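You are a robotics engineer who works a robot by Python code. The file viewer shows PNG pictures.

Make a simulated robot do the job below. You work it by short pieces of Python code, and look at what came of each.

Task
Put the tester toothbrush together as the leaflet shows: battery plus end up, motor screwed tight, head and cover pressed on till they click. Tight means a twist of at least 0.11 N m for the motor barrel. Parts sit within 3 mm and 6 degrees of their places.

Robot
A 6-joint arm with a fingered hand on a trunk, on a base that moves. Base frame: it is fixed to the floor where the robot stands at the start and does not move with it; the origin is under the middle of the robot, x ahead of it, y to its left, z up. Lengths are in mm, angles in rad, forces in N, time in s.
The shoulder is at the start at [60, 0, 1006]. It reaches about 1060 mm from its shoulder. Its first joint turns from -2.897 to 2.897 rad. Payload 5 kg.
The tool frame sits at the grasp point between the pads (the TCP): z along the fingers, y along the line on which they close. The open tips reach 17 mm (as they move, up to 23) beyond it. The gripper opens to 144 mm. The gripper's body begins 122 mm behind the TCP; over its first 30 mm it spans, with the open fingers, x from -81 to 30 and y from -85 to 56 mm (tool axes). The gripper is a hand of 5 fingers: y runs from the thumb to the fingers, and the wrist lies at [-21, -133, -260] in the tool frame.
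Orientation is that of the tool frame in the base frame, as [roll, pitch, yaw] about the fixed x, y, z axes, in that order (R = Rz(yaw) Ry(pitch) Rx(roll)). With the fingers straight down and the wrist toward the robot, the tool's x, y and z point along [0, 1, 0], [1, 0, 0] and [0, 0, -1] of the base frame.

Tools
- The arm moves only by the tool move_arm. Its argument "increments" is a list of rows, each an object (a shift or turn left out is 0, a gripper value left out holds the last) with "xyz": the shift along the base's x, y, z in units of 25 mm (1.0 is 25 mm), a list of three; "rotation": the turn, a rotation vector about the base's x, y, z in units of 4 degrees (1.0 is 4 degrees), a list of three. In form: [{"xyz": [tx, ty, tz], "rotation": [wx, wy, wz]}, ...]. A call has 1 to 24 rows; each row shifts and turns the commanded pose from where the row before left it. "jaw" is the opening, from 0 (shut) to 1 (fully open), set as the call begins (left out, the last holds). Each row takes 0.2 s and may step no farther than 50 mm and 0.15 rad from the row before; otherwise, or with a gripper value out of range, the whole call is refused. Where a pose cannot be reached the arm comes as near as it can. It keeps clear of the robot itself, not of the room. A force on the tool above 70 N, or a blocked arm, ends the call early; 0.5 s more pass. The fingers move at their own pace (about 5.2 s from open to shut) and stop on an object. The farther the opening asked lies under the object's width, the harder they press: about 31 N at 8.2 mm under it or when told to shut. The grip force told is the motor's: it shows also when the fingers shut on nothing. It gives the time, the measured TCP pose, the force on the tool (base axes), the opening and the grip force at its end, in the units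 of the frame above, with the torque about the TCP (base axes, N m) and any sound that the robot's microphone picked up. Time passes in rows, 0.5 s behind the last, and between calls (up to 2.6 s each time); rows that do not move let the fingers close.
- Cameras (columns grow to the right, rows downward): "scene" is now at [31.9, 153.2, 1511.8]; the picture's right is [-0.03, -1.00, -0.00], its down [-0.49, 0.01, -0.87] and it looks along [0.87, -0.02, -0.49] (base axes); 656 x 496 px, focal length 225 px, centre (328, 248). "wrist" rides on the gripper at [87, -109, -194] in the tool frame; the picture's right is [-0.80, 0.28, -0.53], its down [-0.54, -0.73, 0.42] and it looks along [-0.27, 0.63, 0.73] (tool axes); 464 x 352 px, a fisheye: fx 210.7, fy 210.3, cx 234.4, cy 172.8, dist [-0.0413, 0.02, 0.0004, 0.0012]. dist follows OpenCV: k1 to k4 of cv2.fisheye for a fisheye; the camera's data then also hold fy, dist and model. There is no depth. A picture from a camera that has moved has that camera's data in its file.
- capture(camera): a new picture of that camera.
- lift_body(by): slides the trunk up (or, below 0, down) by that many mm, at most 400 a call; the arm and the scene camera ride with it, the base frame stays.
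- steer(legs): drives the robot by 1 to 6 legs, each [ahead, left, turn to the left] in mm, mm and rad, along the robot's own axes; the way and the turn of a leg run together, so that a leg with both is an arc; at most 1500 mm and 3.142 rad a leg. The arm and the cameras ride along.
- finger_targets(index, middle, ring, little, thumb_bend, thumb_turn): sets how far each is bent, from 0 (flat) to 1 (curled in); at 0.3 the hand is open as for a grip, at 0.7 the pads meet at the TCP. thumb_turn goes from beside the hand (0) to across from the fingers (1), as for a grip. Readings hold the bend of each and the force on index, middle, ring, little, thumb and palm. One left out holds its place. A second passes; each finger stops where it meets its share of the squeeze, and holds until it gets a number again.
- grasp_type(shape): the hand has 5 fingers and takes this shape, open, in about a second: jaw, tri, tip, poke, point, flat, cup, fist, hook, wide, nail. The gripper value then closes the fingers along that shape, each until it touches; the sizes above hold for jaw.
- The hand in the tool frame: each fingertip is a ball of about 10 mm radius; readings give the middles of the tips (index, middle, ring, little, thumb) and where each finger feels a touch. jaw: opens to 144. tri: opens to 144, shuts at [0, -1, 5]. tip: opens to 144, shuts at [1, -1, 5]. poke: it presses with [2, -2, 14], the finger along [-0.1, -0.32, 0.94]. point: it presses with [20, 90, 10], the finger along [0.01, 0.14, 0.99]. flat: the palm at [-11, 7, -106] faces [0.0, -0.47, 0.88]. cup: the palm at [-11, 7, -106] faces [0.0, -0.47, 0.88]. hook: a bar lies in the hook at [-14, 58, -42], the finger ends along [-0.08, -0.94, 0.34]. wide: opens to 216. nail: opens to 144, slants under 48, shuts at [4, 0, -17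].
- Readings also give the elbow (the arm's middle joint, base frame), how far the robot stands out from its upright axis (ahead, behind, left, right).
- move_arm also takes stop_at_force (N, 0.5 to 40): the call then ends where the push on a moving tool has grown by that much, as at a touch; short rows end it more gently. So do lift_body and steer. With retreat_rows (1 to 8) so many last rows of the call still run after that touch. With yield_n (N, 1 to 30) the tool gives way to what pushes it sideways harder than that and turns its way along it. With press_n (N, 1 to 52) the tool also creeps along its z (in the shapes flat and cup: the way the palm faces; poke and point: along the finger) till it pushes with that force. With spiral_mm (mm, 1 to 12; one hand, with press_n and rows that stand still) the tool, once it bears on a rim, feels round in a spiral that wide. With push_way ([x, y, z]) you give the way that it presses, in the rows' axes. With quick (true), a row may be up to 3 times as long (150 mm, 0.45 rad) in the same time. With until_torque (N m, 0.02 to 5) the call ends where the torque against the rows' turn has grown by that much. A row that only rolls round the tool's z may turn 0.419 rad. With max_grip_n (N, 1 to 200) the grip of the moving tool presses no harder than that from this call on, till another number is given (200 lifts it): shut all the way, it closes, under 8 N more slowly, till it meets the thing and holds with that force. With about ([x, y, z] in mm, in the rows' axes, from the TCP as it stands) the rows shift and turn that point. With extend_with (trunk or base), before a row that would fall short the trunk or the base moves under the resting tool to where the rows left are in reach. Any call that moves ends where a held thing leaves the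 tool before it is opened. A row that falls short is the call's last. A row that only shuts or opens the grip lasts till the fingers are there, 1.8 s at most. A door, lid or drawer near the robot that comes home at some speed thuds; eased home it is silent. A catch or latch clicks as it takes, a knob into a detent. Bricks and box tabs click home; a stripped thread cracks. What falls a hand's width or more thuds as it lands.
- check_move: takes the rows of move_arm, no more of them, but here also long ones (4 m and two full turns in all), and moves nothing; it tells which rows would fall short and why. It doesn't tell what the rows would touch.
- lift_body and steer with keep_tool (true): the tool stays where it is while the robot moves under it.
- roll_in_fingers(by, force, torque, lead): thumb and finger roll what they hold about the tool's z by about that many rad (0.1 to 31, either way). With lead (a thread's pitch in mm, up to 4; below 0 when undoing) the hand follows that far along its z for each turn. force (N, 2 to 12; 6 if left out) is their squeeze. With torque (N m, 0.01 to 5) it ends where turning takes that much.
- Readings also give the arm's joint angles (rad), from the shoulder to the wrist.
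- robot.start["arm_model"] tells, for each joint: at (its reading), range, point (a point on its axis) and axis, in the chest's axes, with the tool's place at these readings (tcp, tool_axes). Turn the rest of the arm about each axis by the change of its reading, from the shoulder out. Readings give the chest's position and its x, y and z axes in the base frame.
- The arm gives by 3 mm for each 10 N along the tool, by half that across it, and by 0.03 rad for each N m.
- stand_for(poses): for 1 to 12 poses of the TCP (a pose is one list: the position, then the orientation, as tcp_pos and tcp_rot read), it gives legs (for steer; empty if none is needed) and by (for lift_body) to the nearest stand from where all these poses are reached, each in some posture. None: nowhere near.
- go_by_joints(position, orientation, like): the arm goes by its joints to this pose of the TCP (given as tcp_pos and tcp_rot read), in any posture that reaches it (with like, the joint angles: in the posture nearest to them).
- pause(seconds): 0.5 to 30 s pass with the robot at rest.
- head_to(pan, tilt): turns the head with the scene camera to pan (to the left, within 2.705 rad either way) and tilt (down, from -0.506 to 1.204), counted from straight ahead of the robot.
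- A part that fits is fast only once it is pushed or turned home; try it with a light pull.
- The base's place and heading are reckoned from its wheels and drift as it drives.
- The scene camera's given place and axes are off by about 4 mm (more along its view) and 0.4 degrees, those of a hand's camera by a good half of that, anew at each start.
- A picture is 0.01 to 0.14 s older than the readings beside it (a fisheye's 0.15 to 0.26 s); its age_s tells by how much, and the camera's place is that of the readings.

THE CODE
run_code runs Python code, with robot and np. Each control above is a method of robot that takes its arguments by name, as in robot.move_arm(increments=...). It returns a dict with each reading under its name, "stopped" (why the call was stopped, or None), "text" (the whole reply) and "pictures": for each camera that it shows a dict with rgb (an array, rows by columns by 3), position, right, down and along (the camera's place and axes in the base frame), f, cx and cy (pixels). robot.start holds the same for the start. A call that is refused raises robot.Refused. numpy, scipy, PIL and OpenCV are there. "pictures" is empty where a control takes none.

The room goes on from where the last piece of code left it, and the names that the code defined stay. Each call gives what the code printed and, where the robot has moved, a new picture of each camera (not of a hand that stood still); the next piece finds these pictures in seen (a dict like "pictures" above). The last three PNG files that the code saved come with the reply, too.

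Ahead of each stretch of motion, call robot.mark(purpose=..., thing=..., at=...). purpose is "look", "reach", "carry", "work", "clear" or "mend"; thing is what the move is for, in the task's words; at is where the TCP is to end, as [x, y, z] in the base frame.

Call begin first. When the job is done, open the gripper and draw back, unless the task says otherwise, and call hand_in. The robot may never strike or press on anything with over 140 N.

Request:
begin()

```text
The code runs in /workdir/runs/start0.
time_s: 0.0
tcp_pos: [372.1, -298.8, 1094.5]
tcp_rot: [3.14, 0.0, 1.57]
wrist_force: [0.2, -0.1, -0.8]
wrist_torque: [0.01, 0.02, 0.01]
opening: 143.7
gripper_force: 0.1
shape: jaw
bend: [0.3, 0.3, 0.3, 0.3, 0.3, 0.97]
finger forces: [0.0, 0.1, 0.1, 0.1, 0.0, 0.0]
fingertips: [[9.4, 80.9, 4.4], [-16.1, 81.9, 5.9], [-39.6, 83.6, 0.1], [-61.1, 79.9, -25.6], [0.4, -83.1, 3.1]]
joint angles: [1.061, -0.241, 0.0, 1.913, 0.201, 1.407, -1.613]
elbow: [35.0, 40.7, 1357.8]
trunk travel left (down, up): [-415.0, 175.0]
robot x, y, heading: [0.1, 0.1, 0.004]
stands out: [480.0, 319.0, 319.0, 387.0]
chest position: [0.5, -0.6, 1005.4]
chest axes: [[1.0, 0.0, -0.0001], [0.0, 1.0, 0.0002], [0.0001, -0.0002, 1.0]]
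head pan, tilt: [-0.024, 0.511]
at 0 s; pictures: scene, wrist
```

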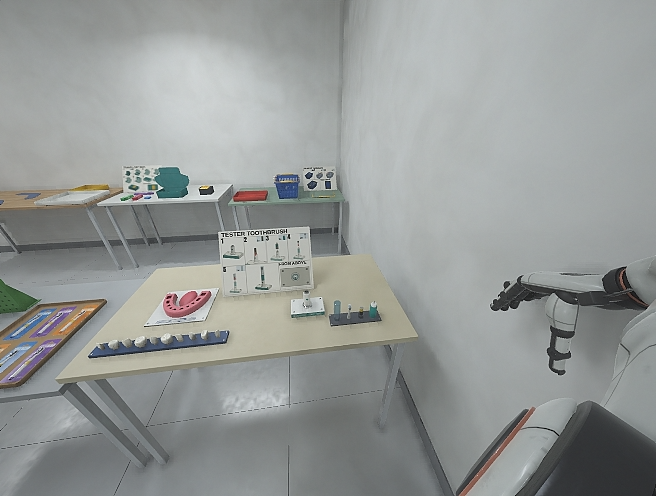

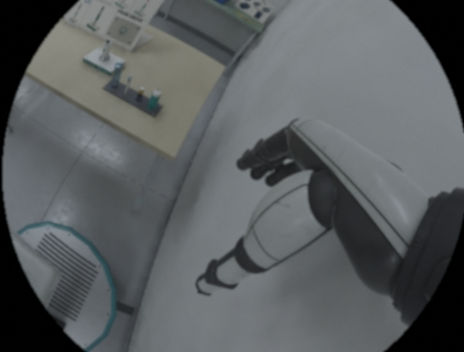

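```python
from PIL import Image
import cv2
S=robot.start
print(S.keys())
print(S['arm_model'])
for k,p in S['pictures'].items():
    print(k,{a:b for a,b in p.items() if a!='rgb'})
def crop(p,x0,y0,x1,y1,s,name):
    im=Image.fromarray(p['rgb']).crop((x0,y0,x1,y1)).resize((int((x1-x0)*s),int((y1-y0)*s)),Image.BICUBIC); im.save(name)
crop(S['pictures']['scene'],200,215,420,345,6,'a.png')
crop(S['pictures']['wrist'],40,0,220,140,6,'b.png')
```

```text
dict_keys(['stopped', 'text', 'time_s', 'tcp_pos', 'tcp_rot', 'wrist_force', 'wrist_torque', 'opening', 'gripper_force', 'shape', 'bend', 'finger forces', 'fingertips', 'joint angles', 'elbow', 'trunk travel left (down, up)', 'robot x, y, heading', 'stands out', 'chest position', 'chest axes', 'head pan, tilt', 'pictures', 'arm_model'])
{'at': [1.06133, -0.24033, 0.0, 1.91236, 0.20071, 1.40639, -1.61199], 'range': [[-2.86234, 2.86234], [-1.46608, 2.05949], [0.0, 0.0], [0.03491, 2.56563], [-2.86234, 2.86234], [-2.86234, 2.86234], [-3.00197, 3.00197]], 'point': [[59.9, 0.2, -171.4], [59.9, 0.2, 0.2], [47.6, 22.3, 103.3], [37.3, 40.6, 353.1], [103.0, -76.9, 378.8], [238.3, -319.2, 350.7], [280.5, -319.2, 294.8]], 'axis': [[0.0001, -0.0002, -1.0], [0.873, 0.4877, 0.0], [0.0, 0.0, 0.0], [0.873, 0.4877, 0.0], [0.4852, -0.8686, -0.1009], [0.992, -0.0358, 0.1212], [0.6018, -0.0004, -0.7987]], 'slides': [False, False, False, False, False, False, False], 'tcp': [371.7, -298.0, 90.5], 'tool_axes': [[0.0002, 1.0, -0.0003], [1.0, -0.0002, 0.0], [0.0, -0.0003, -1.0]]}
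scene {'position': array([  31.9,  153.2, 1511.8]), 'right': array([-2.530e-02, -9.997e-01, -2.000e-04]), 'down': array([-0.4898,  0.0126, -0.8717]), 'along': array([ 0.8715, -0.0219, -0.49  ]), 'f': 224.8, 'cx': 328.0, 'cy': 248.0, 'age_s': 0.074}
wrist {'position': array([ 262.9, -212.2, 1288.9]), 'right': array([ 0.2838, -0.797 ,  0.5331]), 'down': array([-0.7258, -0.5419, -0.4238]), 'along': array([ 0.6267, -0.2668, -0.7322]), 'f': 210.7, 'cx': 234.4, 'cy': 172.8, 'fy': 210.3, 'dist': array([-0.0413,  0.02  ,  0.0004,  0.0012]), 'model': 'fisheye', 'age_s': 0.17}
at 0 s; pictures: a.png, b.png
```

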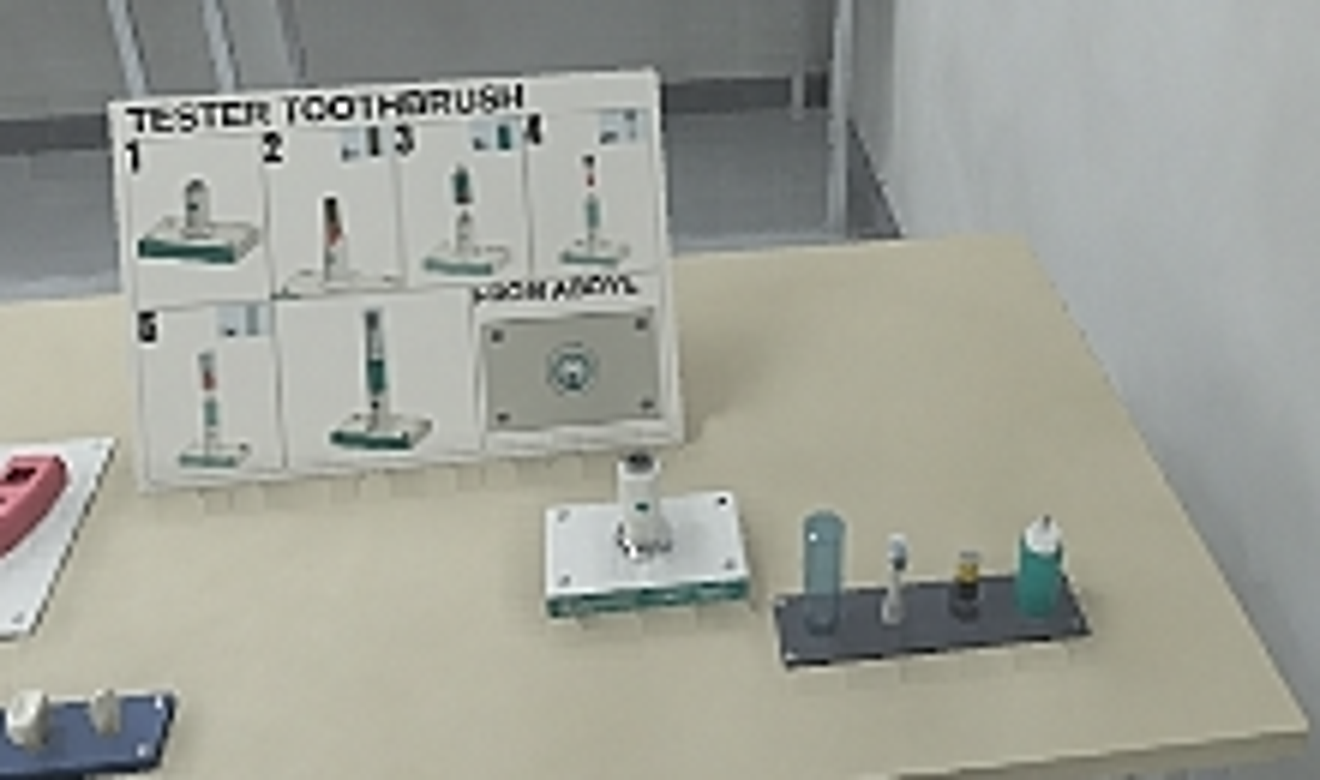

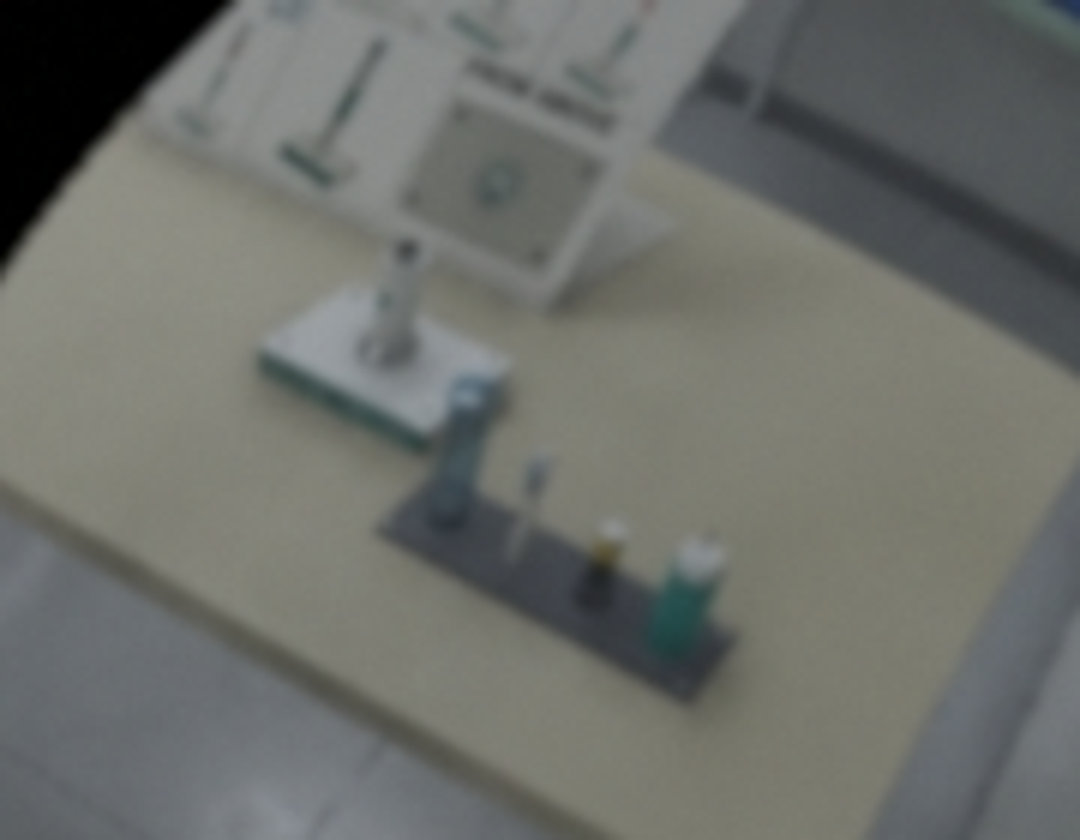

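```python
from scipy.spatial.transform import Rotation as Rot
np.set_printoptions(precision=3,suppress=True,linewidth=160)
def ray(p,u,v):
    if p.get('model')=='fisheye':
        x=(u-p['cx'])/p['f']; y=(v-p['cy'])/p['fy']; td=np.hypot(x,y); k=p['dist']; t=td
        for _ in range(20):
            t-= (t*(1+k[0]*t**2+k[1]*t**4+k[2]*t**6+k[3]*t**8)-td)/(1+3*k[0]*t**2+5*k[1]*t**4+7*k[2]*t**6+9*k[3]*t**8)
        s=np.sin(t)/max(td,1e-9); d=np.array([x*s,y*s,np.cos(t)])
    else:
        d=np.array([(u-p['cx'])/p['f'],(v-p['cy'])/p['f'],1.])
    w=d[0]*np.array(p['right'])+d[1]*np.array(p['down'])+d[2]*np.array(p['along'])
    return np.array(p['position'],float),w/np.linalg.norm(w)
def proj(p,X):
    X=np.atleast_2d(np.array(X,float))-p['position']
    x=X@p['right'];y=X@p['down'];z=X@p['along']
    if p.get('model')=='fisheye':
        r=np.hypot(x,y);t=np.arctan2(r,z);k=p['dist']
        td=t*(1+k[0]*t**2+k[1]*t**4+k[2]*t**6+k[3]*t**8)
        o=np.c_[p['cx']+p['f']*td*x/r,p['cy']+p['fy']*td*y/r]
    else: o=np.c_[p['cx']+p['f']*x/z,p['cy']+p['f']*y/z]
    return o if len(o)>1 else o[0]
def tri(*obs):
    A=np.zeros((3,3));b=np.zeros(3);R=[]
    for p,u,v in obs:
        o,d=ray(p,u,v);M=np.eye(3)-np.outer(d,d);A+=M;b+=M@o;R.append((o,M))
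    X=np.linalg.solve(A,b)
    return X,[round(float(np.linalg.norm(M@(X-o))),1) for o,M in R]
def onz(p,u,v,z):
    o,d=ray(p,u,v);return o+d*(z-o[2])/d[2]
s0=S['pictures']['scene'];w0=S['pictures']['wrist']
def cs(x,y):return (s0,200+x/6-.5,215+y/6-.5)
def cw(x,y):return (w0,40+x/6-.5,y/6-.5)
for n,a,b in [('handle top',(639,460),(406,250)),('base FL',(547,598),(260,352)),('base FR',(749,577),(425,432)),('rack FL',(785,665),(377,528)),('rack FR',(1090,632),(692,702)),('motor top',(1045,520),(708,540)),('bat top',(968,553),(613,528)),('head top',(898,535),(543,457)),('cover top',(825,515),(472,385)),('leaf BR',(684,440),(548,308))]:
    print(n,*tri(cs(*a),cw(*b)))
print('corner',tri(cs(1308,728),(w0,174,155)))
```

```text
handle top [769.842 227.438 888.684] [0.9, 0.9]
base FL [721.015 292.557 807.374] [0.8, 0.8]
base FR [728.919 151.223 816.709] [0.2, 0.2]
rack FL [669.29  127.897 796.011] [0.4, 0.4]
rack FR [689.954 -82.779 798.684] [0.2, 0.2]
motor top [714.925 -49.024 876.839] [1.0, 1.0]
bat top [710.991   1.967 852.001] [0.9, 0.9]
head top [705.183  51.345 873.642] [1.9, 1.9]
cover top [698.245 101.084 897.015] [3.2, 3.2]
leaf BR [902.278 202.664 800.111] [1.3, 1.3]
corner (array([ 608.241, -202.676,  799.913]), [1.7, 1.7])
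at 0 s; pictures: none, as the robot has not moved
```

```python
for n,u,v in [('FL',55,379),('FR',418,336),('BR',370,254),('BL',157,268)]:
    print(n,onz(s0,u,v,797))
for u,v in [(346,256),(399,375),(452,494),(382,428),(160,462),(140,465)]:
    print('floor',onz(s0,u,v,0))
AM=S['arm_model']
q0=np.array(AM['at']);PT=np.array(AM['point']);AX=np.array(AM['axis']);RG=np.array(AM['range'])
def fk(q,pts=False):
    R=np.eye(3);t=np.zeros(3);P=[]
    for i in range(7):
        P.append(R@PT[i]+t)
        if np.linalg.norm(AX[i])<.5: continue
        Ri=Rot.from_rotvec(AX[i]/np.linalg.norm(AX[i])*(q[i]-q0[i])).as_matrix()
        t=t+R@(PT[i]-Ri@PT[i]);R=R@Ri
    p=R@np.array(AM['tcp'])+t;Rt=R@np.array(AM['tool_axes']).T
    return (p,Rt,np.array(P)) if pts else (p,Rt)
print(fk(q0,True))
P=lambda x,y,z,yaw=1.57:[x,y,z,3.1416,0,yaw]
print(robot.stand_for(poses=[P(711,2,845),P(715,-49,850),P(770,227,900),P(770,227,1100),P(698,101,880)])['text'])
crop(s0,0,200,480,496,3,'a.png')
```

```text
FL [ 473.79  1012.545  797.   ]
FR [ 607.68  -205.529  797.   ]
BR [1220.719 -136.924  797.   ]
BL [1099.145 1085.019  797.   ]
floor [2504.121 -141.301    0.   ]
floor [ 934.798 -355.371    0.   ]
floor [ 368.547 -432.613    0.   ]
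floor [ 634.104 -167.417    0.   ]
floor [517.788 997.729   0.   ]
floor [ 508.682 1091.553    0.   ]
(array([ 371.7, -298. ,   90.5]), array([[ 0.,  1.,  0.],
       [ 1., -0., -0.],
       [-0.,  0., -1.]]), array([[  59.9,    0.2, -171.4],
       [  59.9,    0.2,    0.2],
       [  47.6,   22.3,  103.3],
       [  37.3,   40.6,  353.1],
       [ 103. ,  -76.9,  378.8],
       [ 238.3, -319.2,  350.7],
       [ 280.5, -319.2,  294.8]]))
legs: [[75.0, 0.0, 0.0]]
by: 100.0
at 0 s; pictures: scene, wrist, a.png
```

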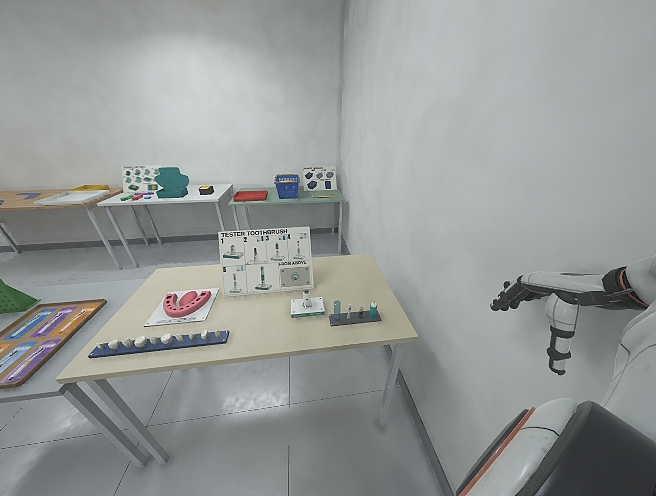

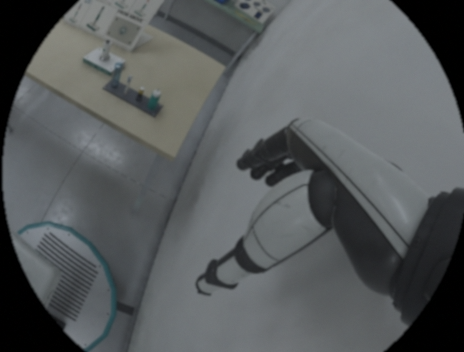

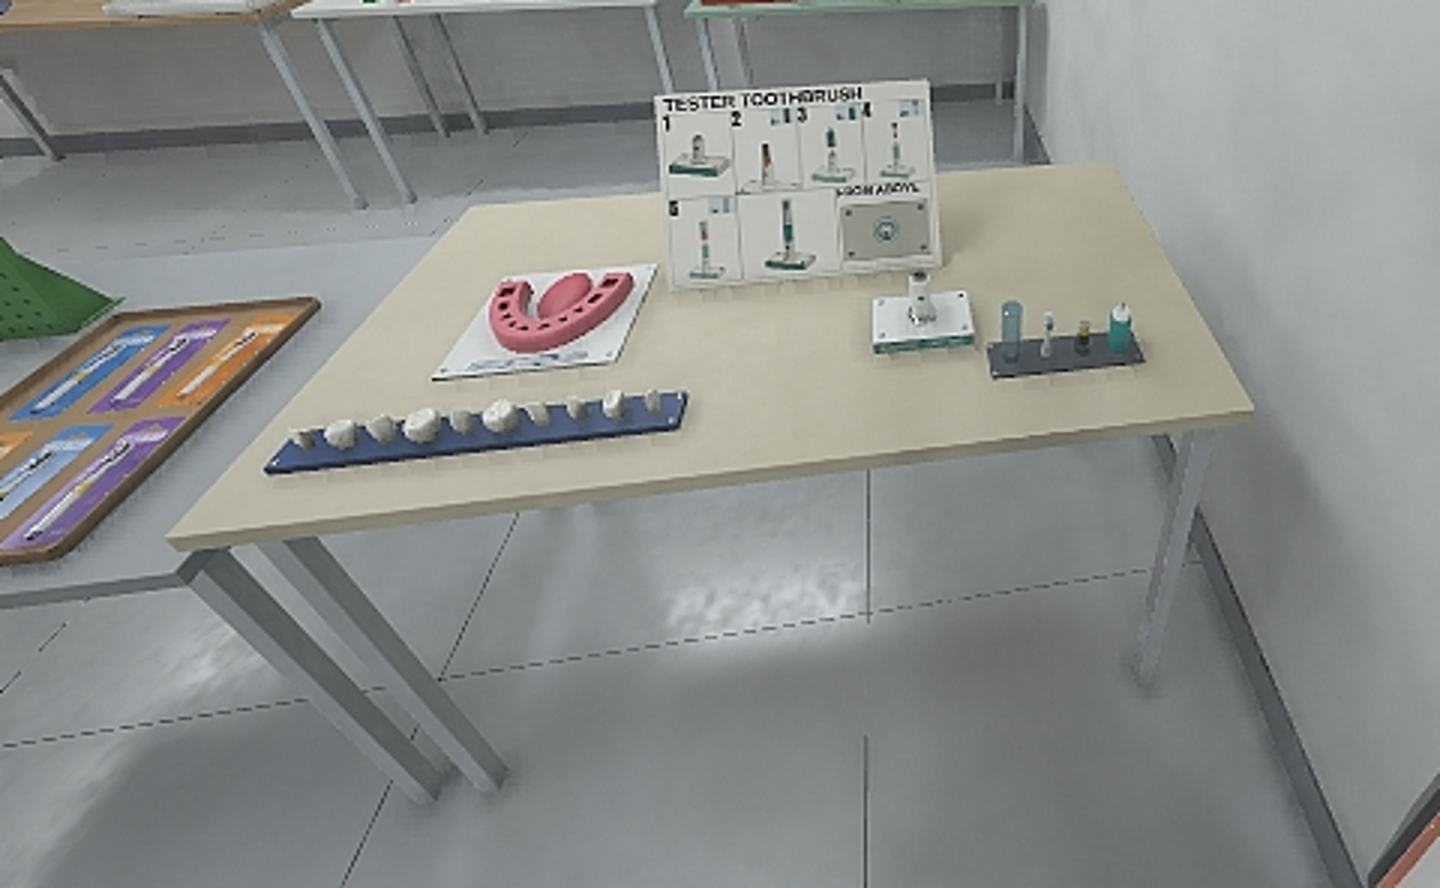

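```python
from scipy.optimize import least_squares
def Rdown(yaw): return Rot.from_euler('xyz',[np.pi,0,yaw]).as_matrix()
J=[0,1,3,4,5,6]
def ik(p,R,qi):
    def f(x):
        q=np.zeros(7);q[J]=x;pp,RR=fk(q)
        return np.r_[(pp-p)/300,Rot.from_matrix(RR@R.T).as_rotvec(),1e-3*(x-qi[J])]
    r=least_squares(f,np.clip(qi[J],RG[J,0]+1e-4,RG[J,1]-1e-4),bounds=(RG[J,0],RG[J,1]))
    q=np.zeros(7);q[J]=r.x
    return q,np.linalg.norm(r.fun[:6]),np.linalg.svd(r.jac[:6])[1][-1]
def path(q,p1,y1,n=8):
    p0,R0=fk(q);rv=Rot.from_matrix(Rdown(y1)@R0.T).as_rotvec();e=0;sm=9
    for t in np.linspace(0,1,n+1)[1:]:
        q,ee,s=ik(p0+(np.array(p1)-p0)*t,Rot.from_rotvec(rv*t).as_matrix()@R0,q);e=max(e,ee);sm=min(sm,s)
    return q,e,sm
for dz in [0,-150]:
  for dy in [0,45,90]:
    q=q0.copy();print('dz',dz,'yaw',dy)
    for n,(u,v,z) in [('bat',(-83,-217,845)),('hand',(0,0,930)),('motor',(-85,-268,850)),('cover',(-85,-117,885)),('top',(0,0,1130))]:
        q,e,s=path(q,[508+u,150+v,z-1005.4-dz],np.pi/2+np.radians(dy));print('  ',n,q[J],round(e,3),round(s,3))
```

```text
dz 0 yaw 0
   bat [ 0.365 -0.278  2.566  0.553  0.419 -1.041] 0.071 0.141
   hand [-0.387 -0.211  2.3   -0.645  0.574  0.615] 0.0 0.122
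   motor [ 0.546 -0.266  2.566  0.74   0.491 -1.399] 0.025 0.113
   cover [-0.05  -0.436  2.566 -0.196  0.48  -0.017] 0.07 0.14
   top [-0.387 -0.31   1.889 -0.588  1.139  0.165] 0.0 0.169
dz 0 yaw 45
   bat [ 0.553 -0.073  2.41   0.617  1.003 -2.224] 0.0 0.363
   hand [-0.109 -0.121  2.215  0.499  0.736 -1.347] 0.0 0.263
   motor [ 0.676 -0.009  2.326  0.537  1.1   -2.309] 0.0 0.275
   cover [ 0.264 -0.279  2.483  0.604  0.903 -1.859] 0.0 0.301
   top [-0.109 -0.222  1.813  0.099  1.252 -1.145] 0.0 0.306
dz 0 yaw 90
   bat [ 0.479  0.179  2.114  0.171  1.478 -2.79 ] 0.0 0.423
   hand [-0.035  0.145  1.919  0.325  1.374 -2.248] 0.0 0.427
   motor [ 0.58   0.228  2.033  0.086  1.565 -2.873] 0.0 0.434
   cover [ 0.256  0.016  2.195  0.262  1.431 -2.573] 0.0 0.442
   top [-0.035  0.056  1.528  0.052  1.866 -2.145] 0.0 0.373
dz -150 yaw 0
   bat [ 0.365 -0.571  2.405  0.112  0.839 -0.769] 0.0 0.221
   hand [-0.387 -0.314  2.013 -0.572  1.     0.252] 0.0 0.217
   motor [ 0.546 -0.504  2.351  0.223  0.907 -1.031] 0.0 0.229
   cover [-0.049 -0.646  2.352 -0.285  0.922 -0.175] 0.0 0.215
   top [-0.387 -0.197  1.411 -0.704  1.58  -0.094] 0.0 0.239
dz -150 yaw 45
   bat [ 0.553 -0.29   2.203  0.304  1.372 -1.991] 0.0 0.398
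   hand [-0.109 -0.225  1.937  0.176  1.12  -1.166] 0.0 0.357
   motor [ 0.676 -0.212  2.122  0.262  1.467 -2.12 ] 0.0 0.36
   cover [ 0.264 -0.44   2.221  0.269  1.288 -1.628] 0.0 0.349
   top [-0.109 -0.111  1.329 -0.119  1.686 -1.15 ] 0.0 0.328
dz -150 yaw 90
   bat [ 0.479 -0.007  1.929 -0.042  1.89  -2.762] 0.0 0.421
   hand [-0.035  0.053  1.653  0.12   1.734 -2.157] 0.0 0.396
   motor [ 0.58   0.056  1.847 -0.125  1.985 -2.881] 0.0 0.403
   cover [ 0.256 -0.137  1.964  0.045  1.834 -2.506] 0.0 0.408
   top [-0.035  0.194  0.979 -0.212  2.375 -2.19 ] 0.0 0.226
at 0 s; pictures: none, as the robot has not moved
```

```python
def show(r,keys=('stopped','time_s','tcp_pos','tcp_rot','wrist_force','wrist_torque','opening','gripper_force','finger forces','fingertips')):
    print(r['text'])
robot.mark(purpose='reach',thing='battery',at=[680,-195,960])
r=robot.steer(legs=[[275,47,0.106]]);show(r)
s1=robot.capture(camera='scene')['pictures']['scene'];w1=robot.capture(camera='wrist')['pictures']['wrist']
if not r['stopped']:
    r=robot.lift_body(by=-135);show(r)
```

```text
time_s: 2.0
tcp_pos: [677.1, -195.2, 1095.7]
tcp_rot: [-3.141, -0.001, 1.678]
wrist_force: [-0.1, 0.7, 0.3]
wrist_torque: [0.01, -0.03, -0.02]
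opening: 144.0
gripper_force: 0.1
shape: jaw
bend: [0.3, 0.3, 0.3, 0.3, 0.3, 0.97]
finger forces: [0.0, 0.0, 0.0, 0.1, 0.0, 0.0]
fingertips: [[9.4, 80.9, 4.4], [-16.1, 81.9, 5.9], [-39.6, 83.6, 0.1], [-61.1, 79.9, -25.6], [0.4, -83.1, 3.1]]
joint angles: [1.061, -0.239, 0.0, 1.911, 0.199, 1.407, -1.611]
elbow: [307.9, 106.1, 1359.0]
trunk travel left (down, up): [-415.0, 175.0]
robot x, y, heading: [278.5, 63.1, 0.107]
stands out: [479.0, 319.0, 319.0, 388.0]
chest position: [276.0, 62.4, 1006.3]
chest axes: [[0.9943, 0.1066, 0.0004], [-0.1066, 0.9943, 0.0004], [-0.0003, -0.0004, 1.0]]
head pan, tilt: [-0.026, 0.511]
time_s: 4.2
tcp_pos: [677.8, -193.9, 961.3]
tcp_rot: [-3.141, -0.001, 1.678]
wrist_force: [-0.3, 0.1, 0.1]
wrist_torque: [0.03, 0.0, -0.01]
opening: 144.0
gripper_force: 0.1
shape: jaw
bend: [0.3, 0.3, 0.3, 0.3, 0.3, 0.97]
finger forces: [0.1, 0.0, 0.0, 0.1, 0.0, 0.1]
fingertips: [[9.4, 80.9, 4.4], [-16.1, 81.9, 5.9], [-39.6, 83.6, 0.1], [-61.1, 79.9, -25.6], [0.4, -83.1, 3.1]]
joint angles: [1.061, -0.239, 0.0, 1.911, 0.201, 1.407, -1.613]
elbow: [310.2, 108.6, 1225.0]
trunk travel left (down, up): [-280.0, 310.0]
robot x, y, heading: [278.6, 63.2, 0.107]
stands out: [480.0, 319.0, 319.0, 388.0]
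chest position: [275.4, 62.3, 871.7]
chest axes: [[0.9943, 0.1064, -0.0001], [-0.1064, 0.9943, 0.0002], [0.0001, -0.0002, 1.0]]
head pan, tilt: [-0.024, 0.511]
at 4 s; pictures: scene, wrist
```

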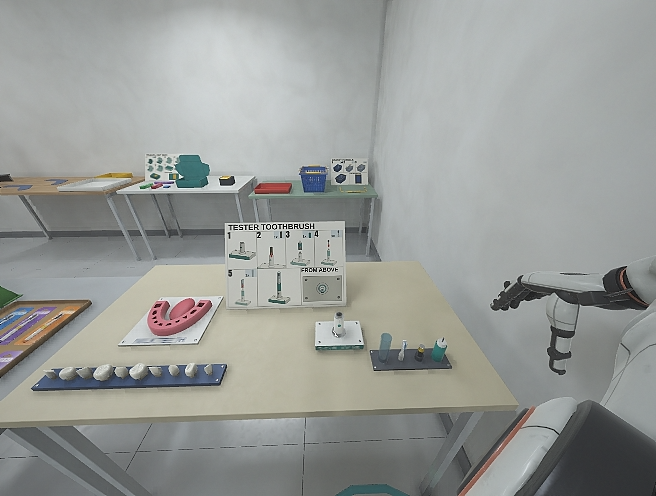

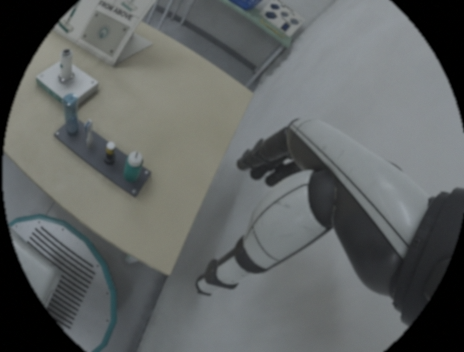

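```python
def cap(c,n=6):
    ps=[robot.capture(camera=c)['pictures'][c] for _ in range(n)]
    p=dict(ps[-1]);p['f32']=np.mean([x['rgb'].astype(np.float32) for x in ps],0);p['rgb']=p['f32'].round().astype(np.uint8);return p
def crop(p,x0,y0,x1,y1,s,name=None,pts=None,gain=1,sharp=0):
    a=p.get('f32',p['rgb']).astype(np.float32)
    if sharp: a=a+sharp*(a-cv2.GaussianBlur(a,(0,0),1.5))
    im=cv2.resize(a[y0:y1,x0:x1],None,fx=s,fy=s,interpolation=cv2.INTER_CUBIC)
    im=np.ascontiguousarray(np.clip(im*gain,0,255).astype(np.uint8))
    if pts is not None:
        for u,v in np.atleast_2d(proj(p,pts)):
            cv2.circle(im,(int(round((u+.5-x0)*s-.5)),int(round((v+.5-y0)*s-.5))),1,(255,0,0),-1)
    if name: Image.fromarray(im).save(name)
    return im
r=robot.capture(camera='scene');print(r['text'])
s2=cap('scene');w2=cap('wrist')
r=robot.capture(camera='scene');print(r['text'])
crop(s2,220,216,352,314,10,'a.png');crop(s2,305,300,460,380,9,'b.png');_=crop(w2,25,0,175,200,6,'c.png',gain=1.5,sharp=1.5)
```

```text
taken
taken
at 4 s; pictures: a.png, b.png, c.png
```

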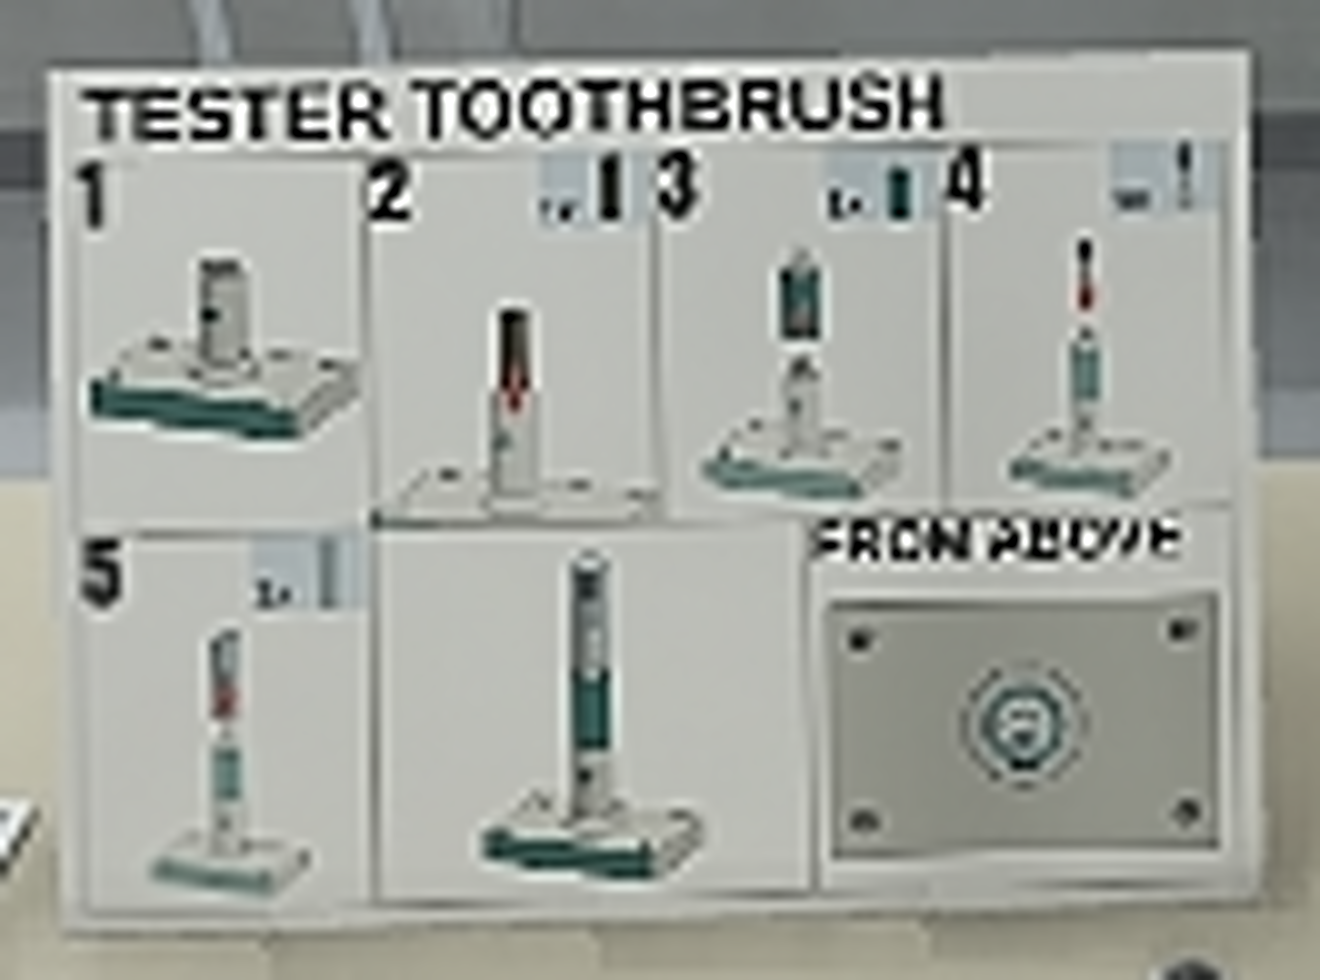

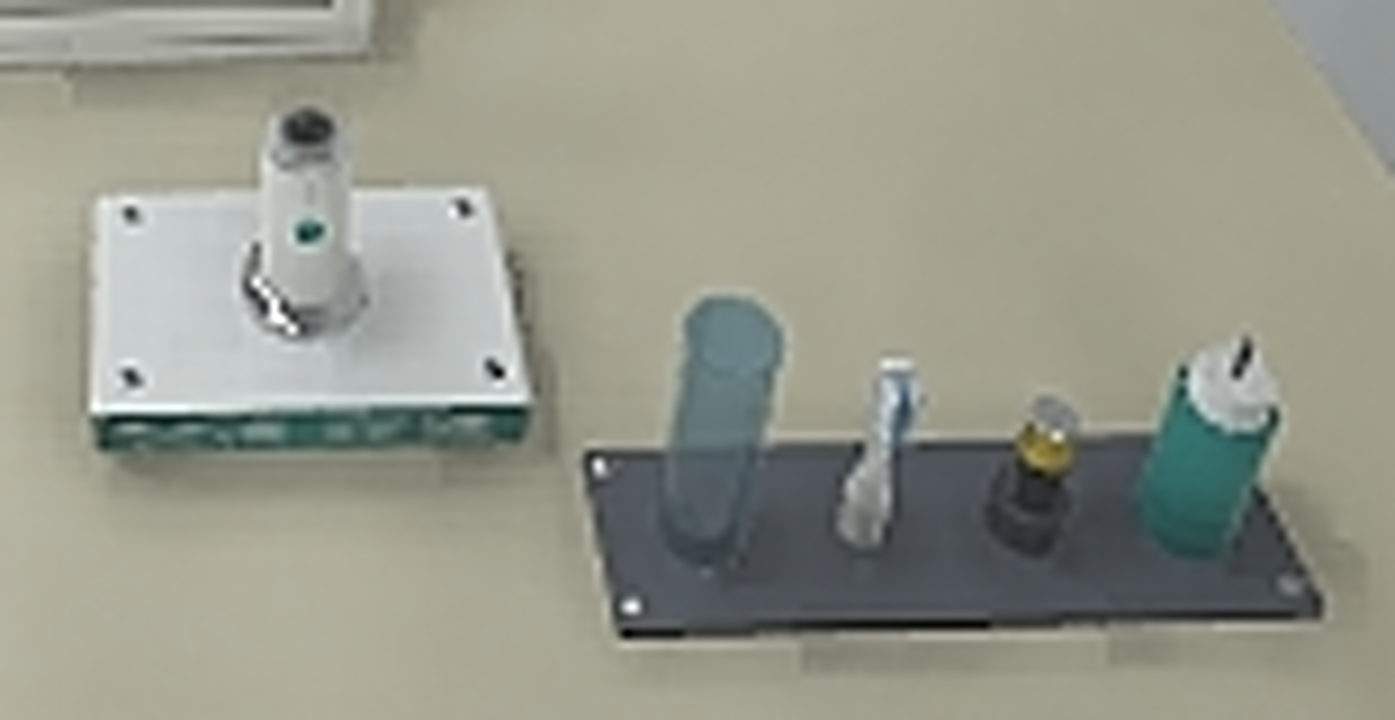

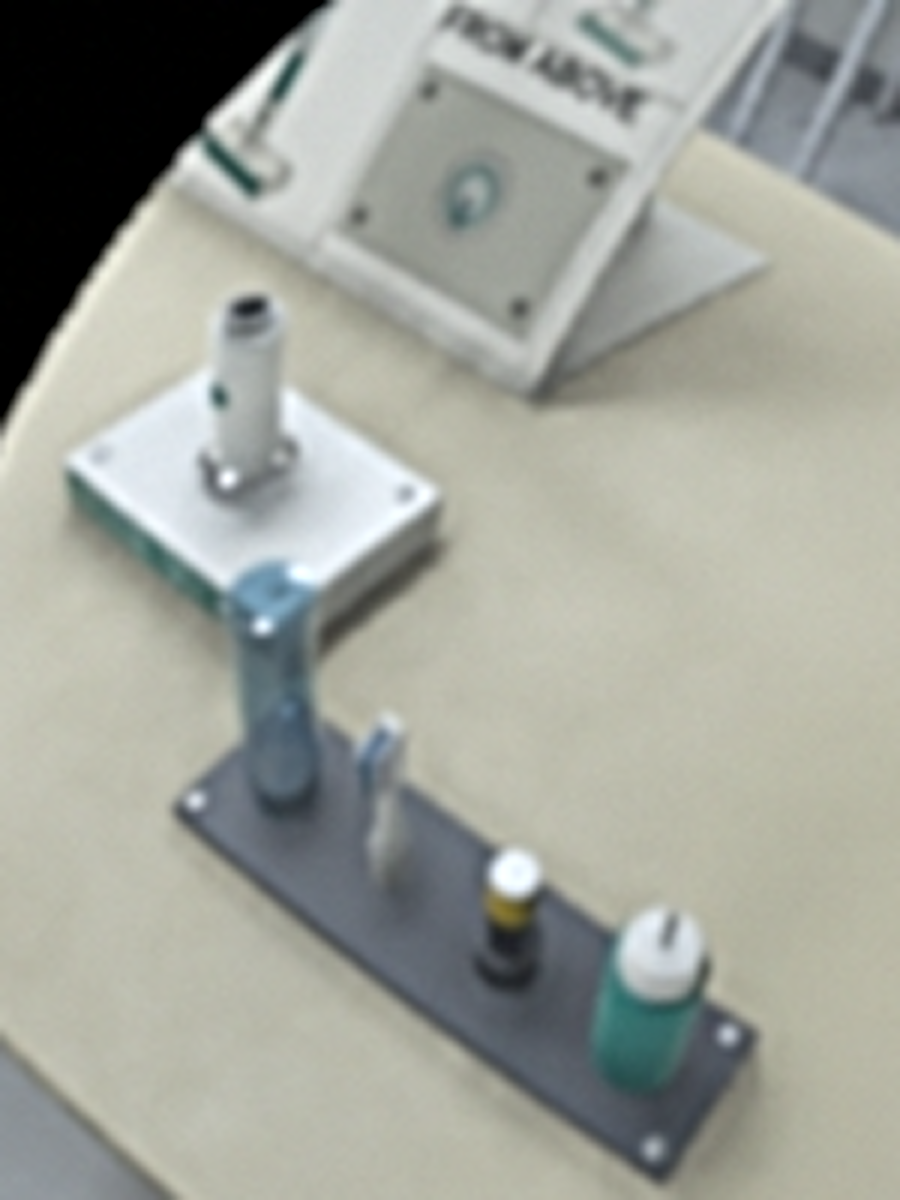

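```python
def px(x0,y0,s): return lambda X,Y:(x0+(X+.5)/s-.5,y0+(Y+.5)/s-.5)
f=px(305,300,9);g=px(25,0,6)
o_s2={k:f(*v) for k,v in dict(SBL=(131,214),SBR=(464,208),SFL=(131,377),SFR=(496,369),RBL=(600,466),RFL=(632,606),RFR=(1289,584),hole=(308,128),button=(310,232),cover=(735,335),head=(898,365),bat=(1054,416),shaft=(1247,343)).items()}
o_w2={k:g(*v) for k,v in dict(SFL=(100,455),SBR=(405,492),RFL=(196,801),RFR=(654,1148),RBR=(728,1034),hole=(250,307),button=(218,397),cover=(272,585),head=(390,720),bat=(515,872),shaft=(674,917),L1=(431,91),L2=(598,177),L3=(360,216),L4=(519,307)).items()}
f=px(220,216,10)
o_s2.update({k:f(*v) for k,v in dict(L1=(861,639),L2=(1182,629),L3=(865,821),L4=(1187,810)).items()})
for k in o_s2:
    if k in o_w2: print(k,*tri((s2,*o_s2[k]),(w2,*o_w2[k])))
for p in (s2,w2): print({a:b for a,b in p.items() if a not in('rgb','f32')})
crop(s2,372,325,456,375,16,'a.png');_=crop(w2,50,85,160,200,10,'b.png',gain=1.5,sharp=1.5);_=crop(w1,25,30,175,220,6,'c.png',gain=1.5,sharp=1)
```

```text
SBR [804.796 170.727 818.85 ] [0.4, 0.4]
SFL [726.015 280.235 817.517] [0.0, 0.0]
RFL [672.136 123.203 800.176] [0.5, 0.5]
RFR [691.933 -73.557 804.724] [0.3, 0.3]
hole [766.181 226.108 891.975] [0.0, 0.0]
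button [751.681 224.215 861.318] [0.4, 0.4]
cover [697.075 101.176 893.789] [1.8, 1.8]
head [702.919  51.062 876.852] [0.7, 0.7]
bat [707.255   0.67  853.291] [0.3, 0.3]
shaft [712.543 -49.635 883.582] [0.0, 0.0]
L1 [931.668 351.526 882.828] [0.4, 0.4]
L2 [944.497 236.689 884.124] [0.1, 0.1]
L3 [898.521 347.282 826.497] [0.0, 0.0]
L4 [911.117 232.261 828.396] [0.3, 0.3]
{'position': array([ 290.9,  218.6, 1377.2]), 'right': array([ 0.081, -0.997, -0.   ]), 'down': array([-0.488, -0.04 , -0.872]), 'along': array([ 0.869,  0.071, -0.49 ]), 'f': 224.8, 'cx': 328.0, 'cy': 248.0, 'age_s': 0.076}
{'position': array([ 560.2, -120.7, 1155.1]), 'right': array([ 0.367, -0.761,  0.535]), 'down': array([-0.663, -0.617, -0.423]), 'along': array([ 0.652, -0.2  , -0.731]), 'f': 210.7, 'cx': 234.4, 'cy': 172.8, 'fy': 210.3, 'dist': array([-0.041,  0.02 ,  0.   ,  0.001]), 'model': 'fisheye', 'age_s': 0.173}
at 4 s; pictures: a.png, b.png, c.png
```

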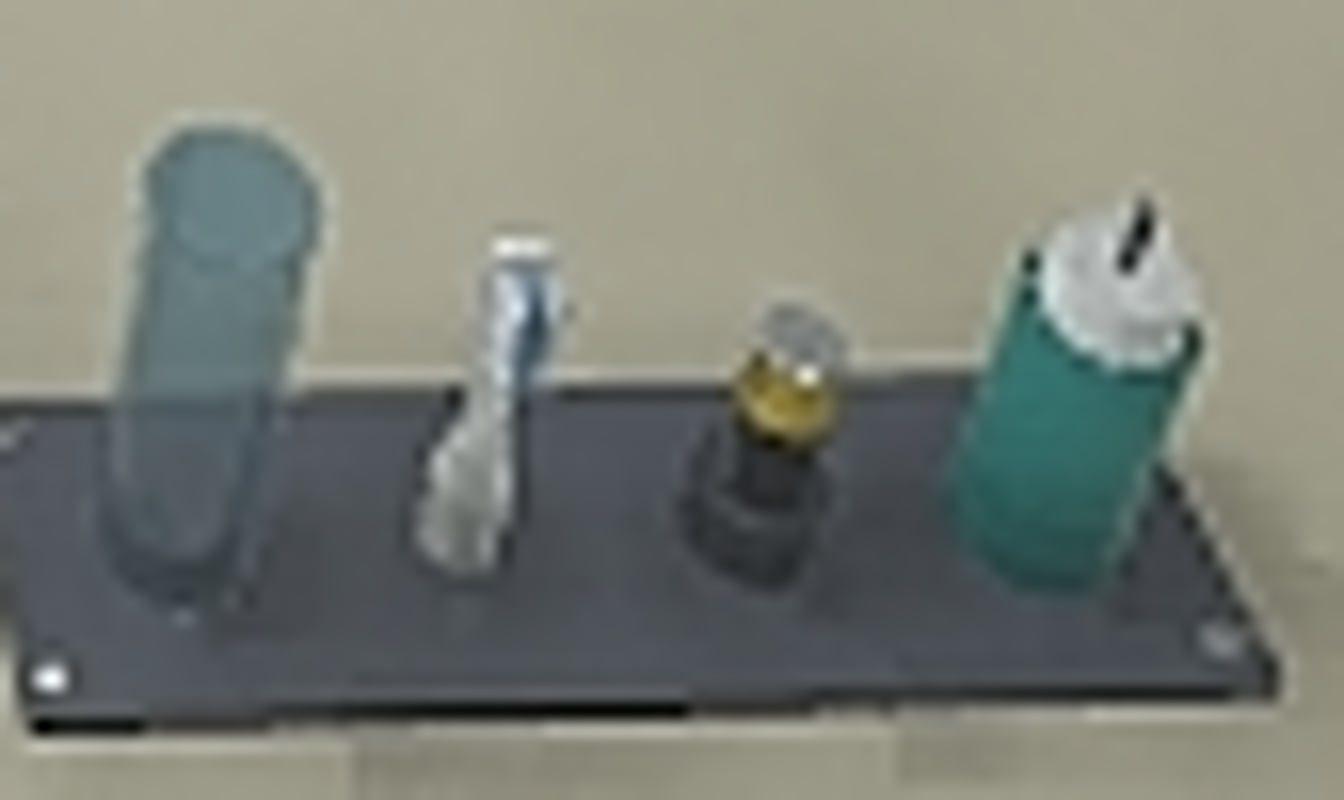

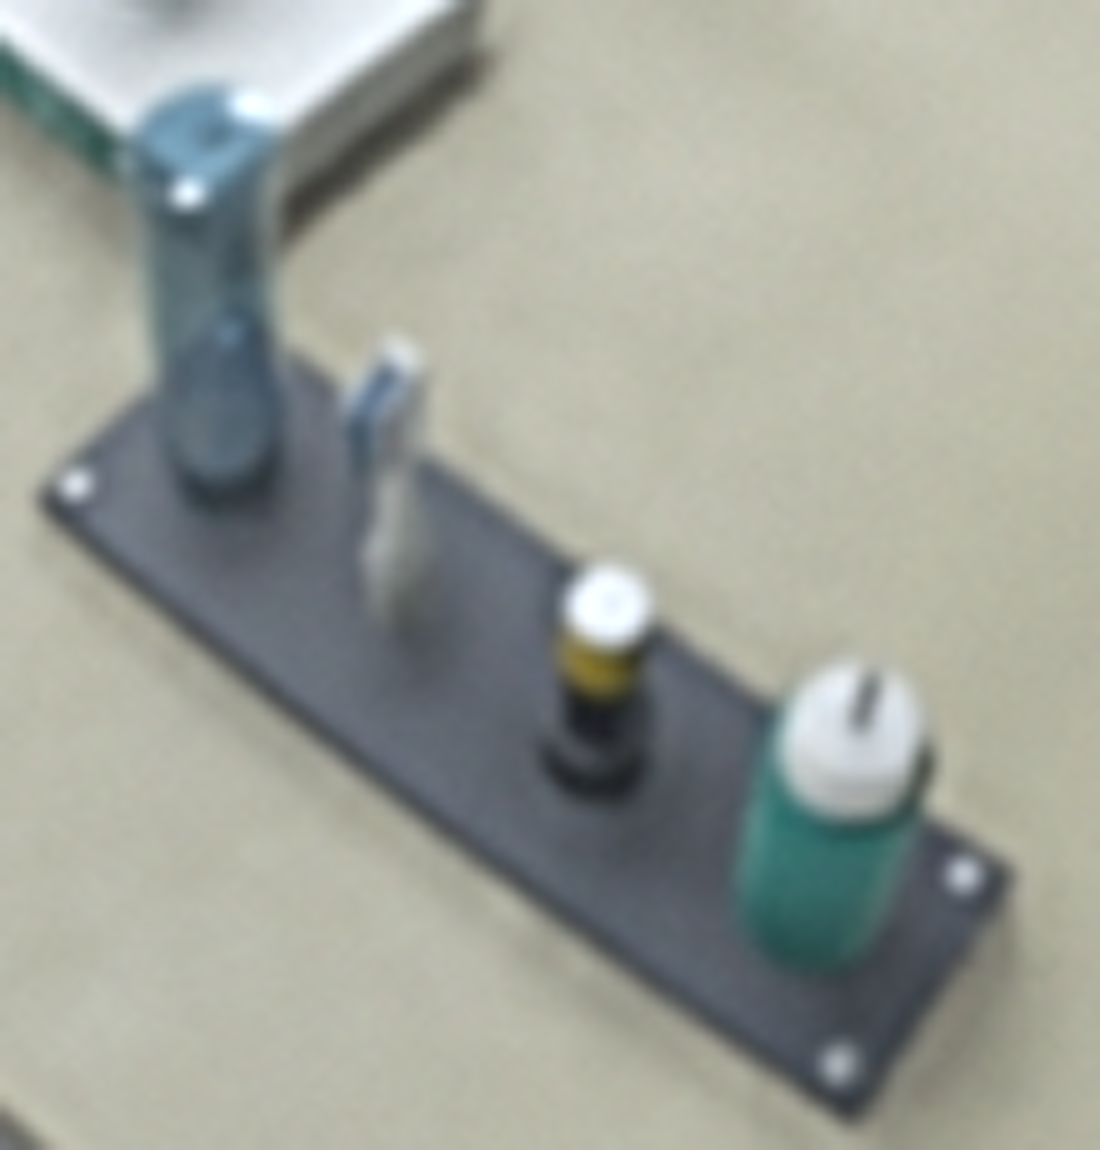

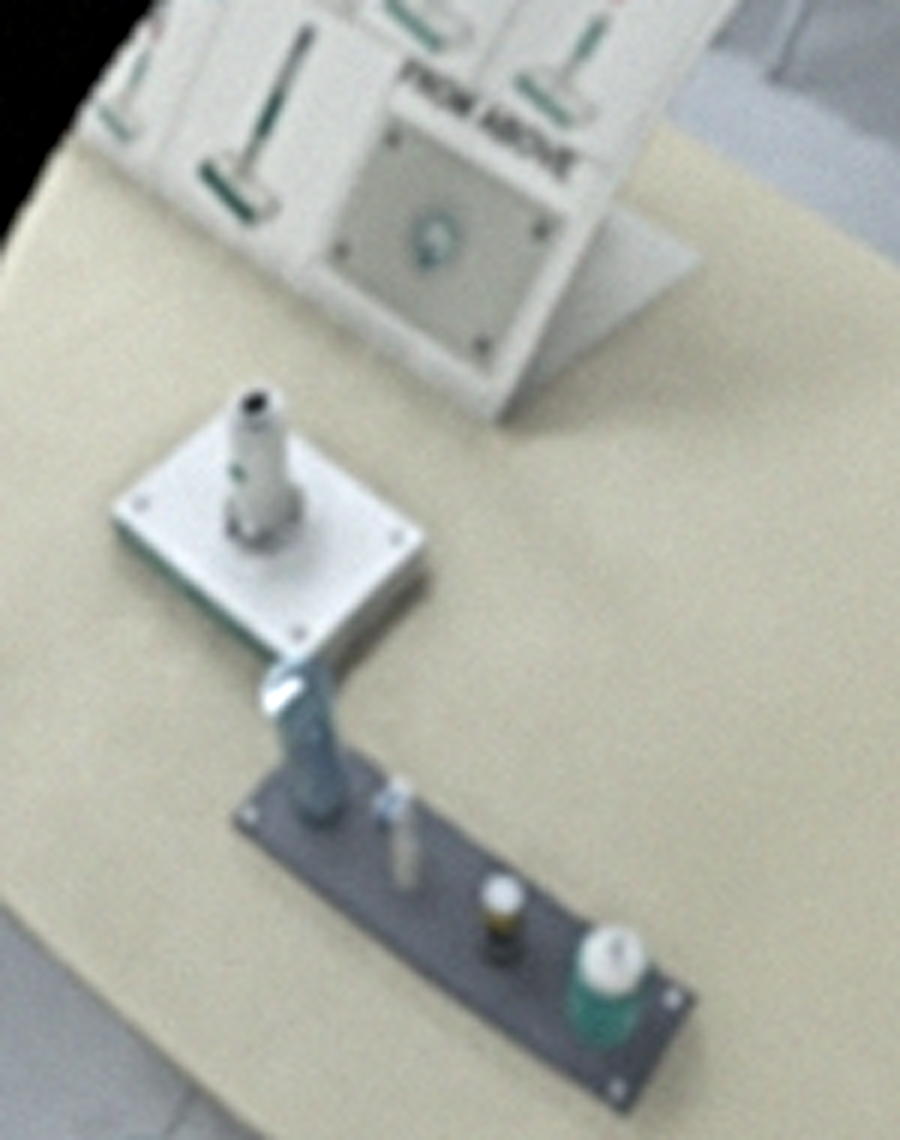

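```python
last=r if 'tcp_pos' in r else None
LOG=[]
def upd(r,pr=True):
    global last
    last=r;LOG.append({k:v for k,v in r.items() if k!='pictures'})
    if pr:
        skip=('elbow','trunk','robot x','stands','chest','head pan','shape')
        print('\n'.join(l for l in r['text'].split('\n') if not l.startswith(skip)));print()
    return r
def pose(r=None):
    r=r or last
    return np.array(r['tcp_pos'],float),Rot.from_euler('xyz',r['tcp_rot']).as_matrix()
def rows_to(wps,R1=None,step=30,n=None,p0=None,R0=None,rnd=0):
    if p0 is None:p0,R0=pose()
    W=[np.array(p0,float)]+[np.array(w,float) for w in wps]
    if rnd and len(W)>2:
        V=[W[0]]
        for a,b,c in zip(W,W[1:],W[2:]):
            ra=min(rnd,np.linalg.norm(a-b)/2);rc=min(rnd,np.linalg.norm(c-b)/2)
            A=b+(a-b)/np.linalg.norm(a-b)*ra;C=b+(c-b)/np.linalg.norm(c-b)*rc
            V+=[(1-t)**2*A+2*t*(1-t)*b+t*t*C for t in np.linspace(0,1,9)]
        W=V+[W[-1]]
    W=np.array(W);L=np.r_[0,np.cumsum(np.linalg.norm(np.diff(W,axis=0),axis=1)+1e-9)]
    rv=np.zeros(3) if R1 is None else Rot.from_matrix(R1@R0.T).as_rotvec()
    if n is None:n=int(min(24,max(1,np.ceil(1.25*L[-1]/step),np.ceil(1.25*np.linalg.norm(rv)/0.12))))
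    t=np.linspace(0,1,n+1);s=.5*t+.5*(3*t*t-2*t**3)
    Pp=np.c_[[np.interp(s*L[-1],L,W[:,i]) for i in range(3)]].T
    return [dict(xyz=((Pp[i+1]-Pp[i])/25).tolist(),rotation=(np.degrees(rv)*(s[i+1]-s[i])/4).tolist()) for i in range(n)]
STILL=dict(xyz=[0,0,0])
def go(wps,R1=None,step=30,n=None,rnd=0,still=0,**kw):
    return upd(robot.move_arm(increments=rows_to(wps,R1,step,n,rnd=rnd)+[STILL]*still,**kw))
YAW=np.pi/2+0.107+np.radians(45);RB=Rdown(YAW)
robot.mark(purpose='reach',thing='battery',at=[707,1,849])
upd(robot.grasp_type(shape='tip'))
r=go([[707,0,915]],RB,n=16,jaw=32/144)
s3=cap('scene');w3=cap('wrist')
_=crop(s3,360,240,560,390,6,'a.png');_=crop(w3,100,60,400,330,4,'b.png',gain=1.5,sharp=1.5)
```

```text
time_s: 5.1
tcp_pos: [677.6, -193.9, 961.2]
tcp_rot: [-3.141, -0.001, 1.676]
wrist_force: [0.4, -0.2, -0.6]
wrist_torque: [-0.01, 0.03, 0.0]
opening: 139.9
gripper_force: 0.0
bend: [0.32, 0.9, 0.94, 0.93, 0.31, 0.97]
finger forces: [0.0, 0.0, 0.0, 0.0, 0.1, 0.0]
fingertips: [[0.1, 75.4, 5.7], [-13.2, -4.6, -59.8], [-35.8, -9.9, -76.3], [-51.5, -12.6, -79.7], [0.4, -83.1, 3.1]]
joint angles: [1.061, -0.241, 0.0, 1.911, 0.201, 1.405, -1.611]

time_s: 8.8
tcp_pos: [706.3, -0.1, 911.6]
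tcp_rot: [-3.136, 0.002, 2.465]
wrist_force: [0.5, -0.6, 0.0]
wrist_torque: [-0.07, -0.01, 0.02]
opening: 32.9
gripper_force: 0.0
bend: [0.61, 0.93, 0.95, 0.96, 0.61, 1.0]
finger forces: [0.0, 0.1, 0.0, 0.0, 0.0, 0.0]
fingertips: [[1.7, 25.9, 5.8], [-12.3, -4.8, -66.2], [-34.5, -10.3, -79.4], [-51.8, -11.6, -88.1], [0.2, -27.9, 3.7]]
joint angles: [0.654, -0.257, 0.0, 2.042, 0.195, 1.574, -2.065]
joints allow a turn about the tool's z of: [0.349, -0.873]
at 9 s; pictures: scene, wrist, a.png, b.png
```

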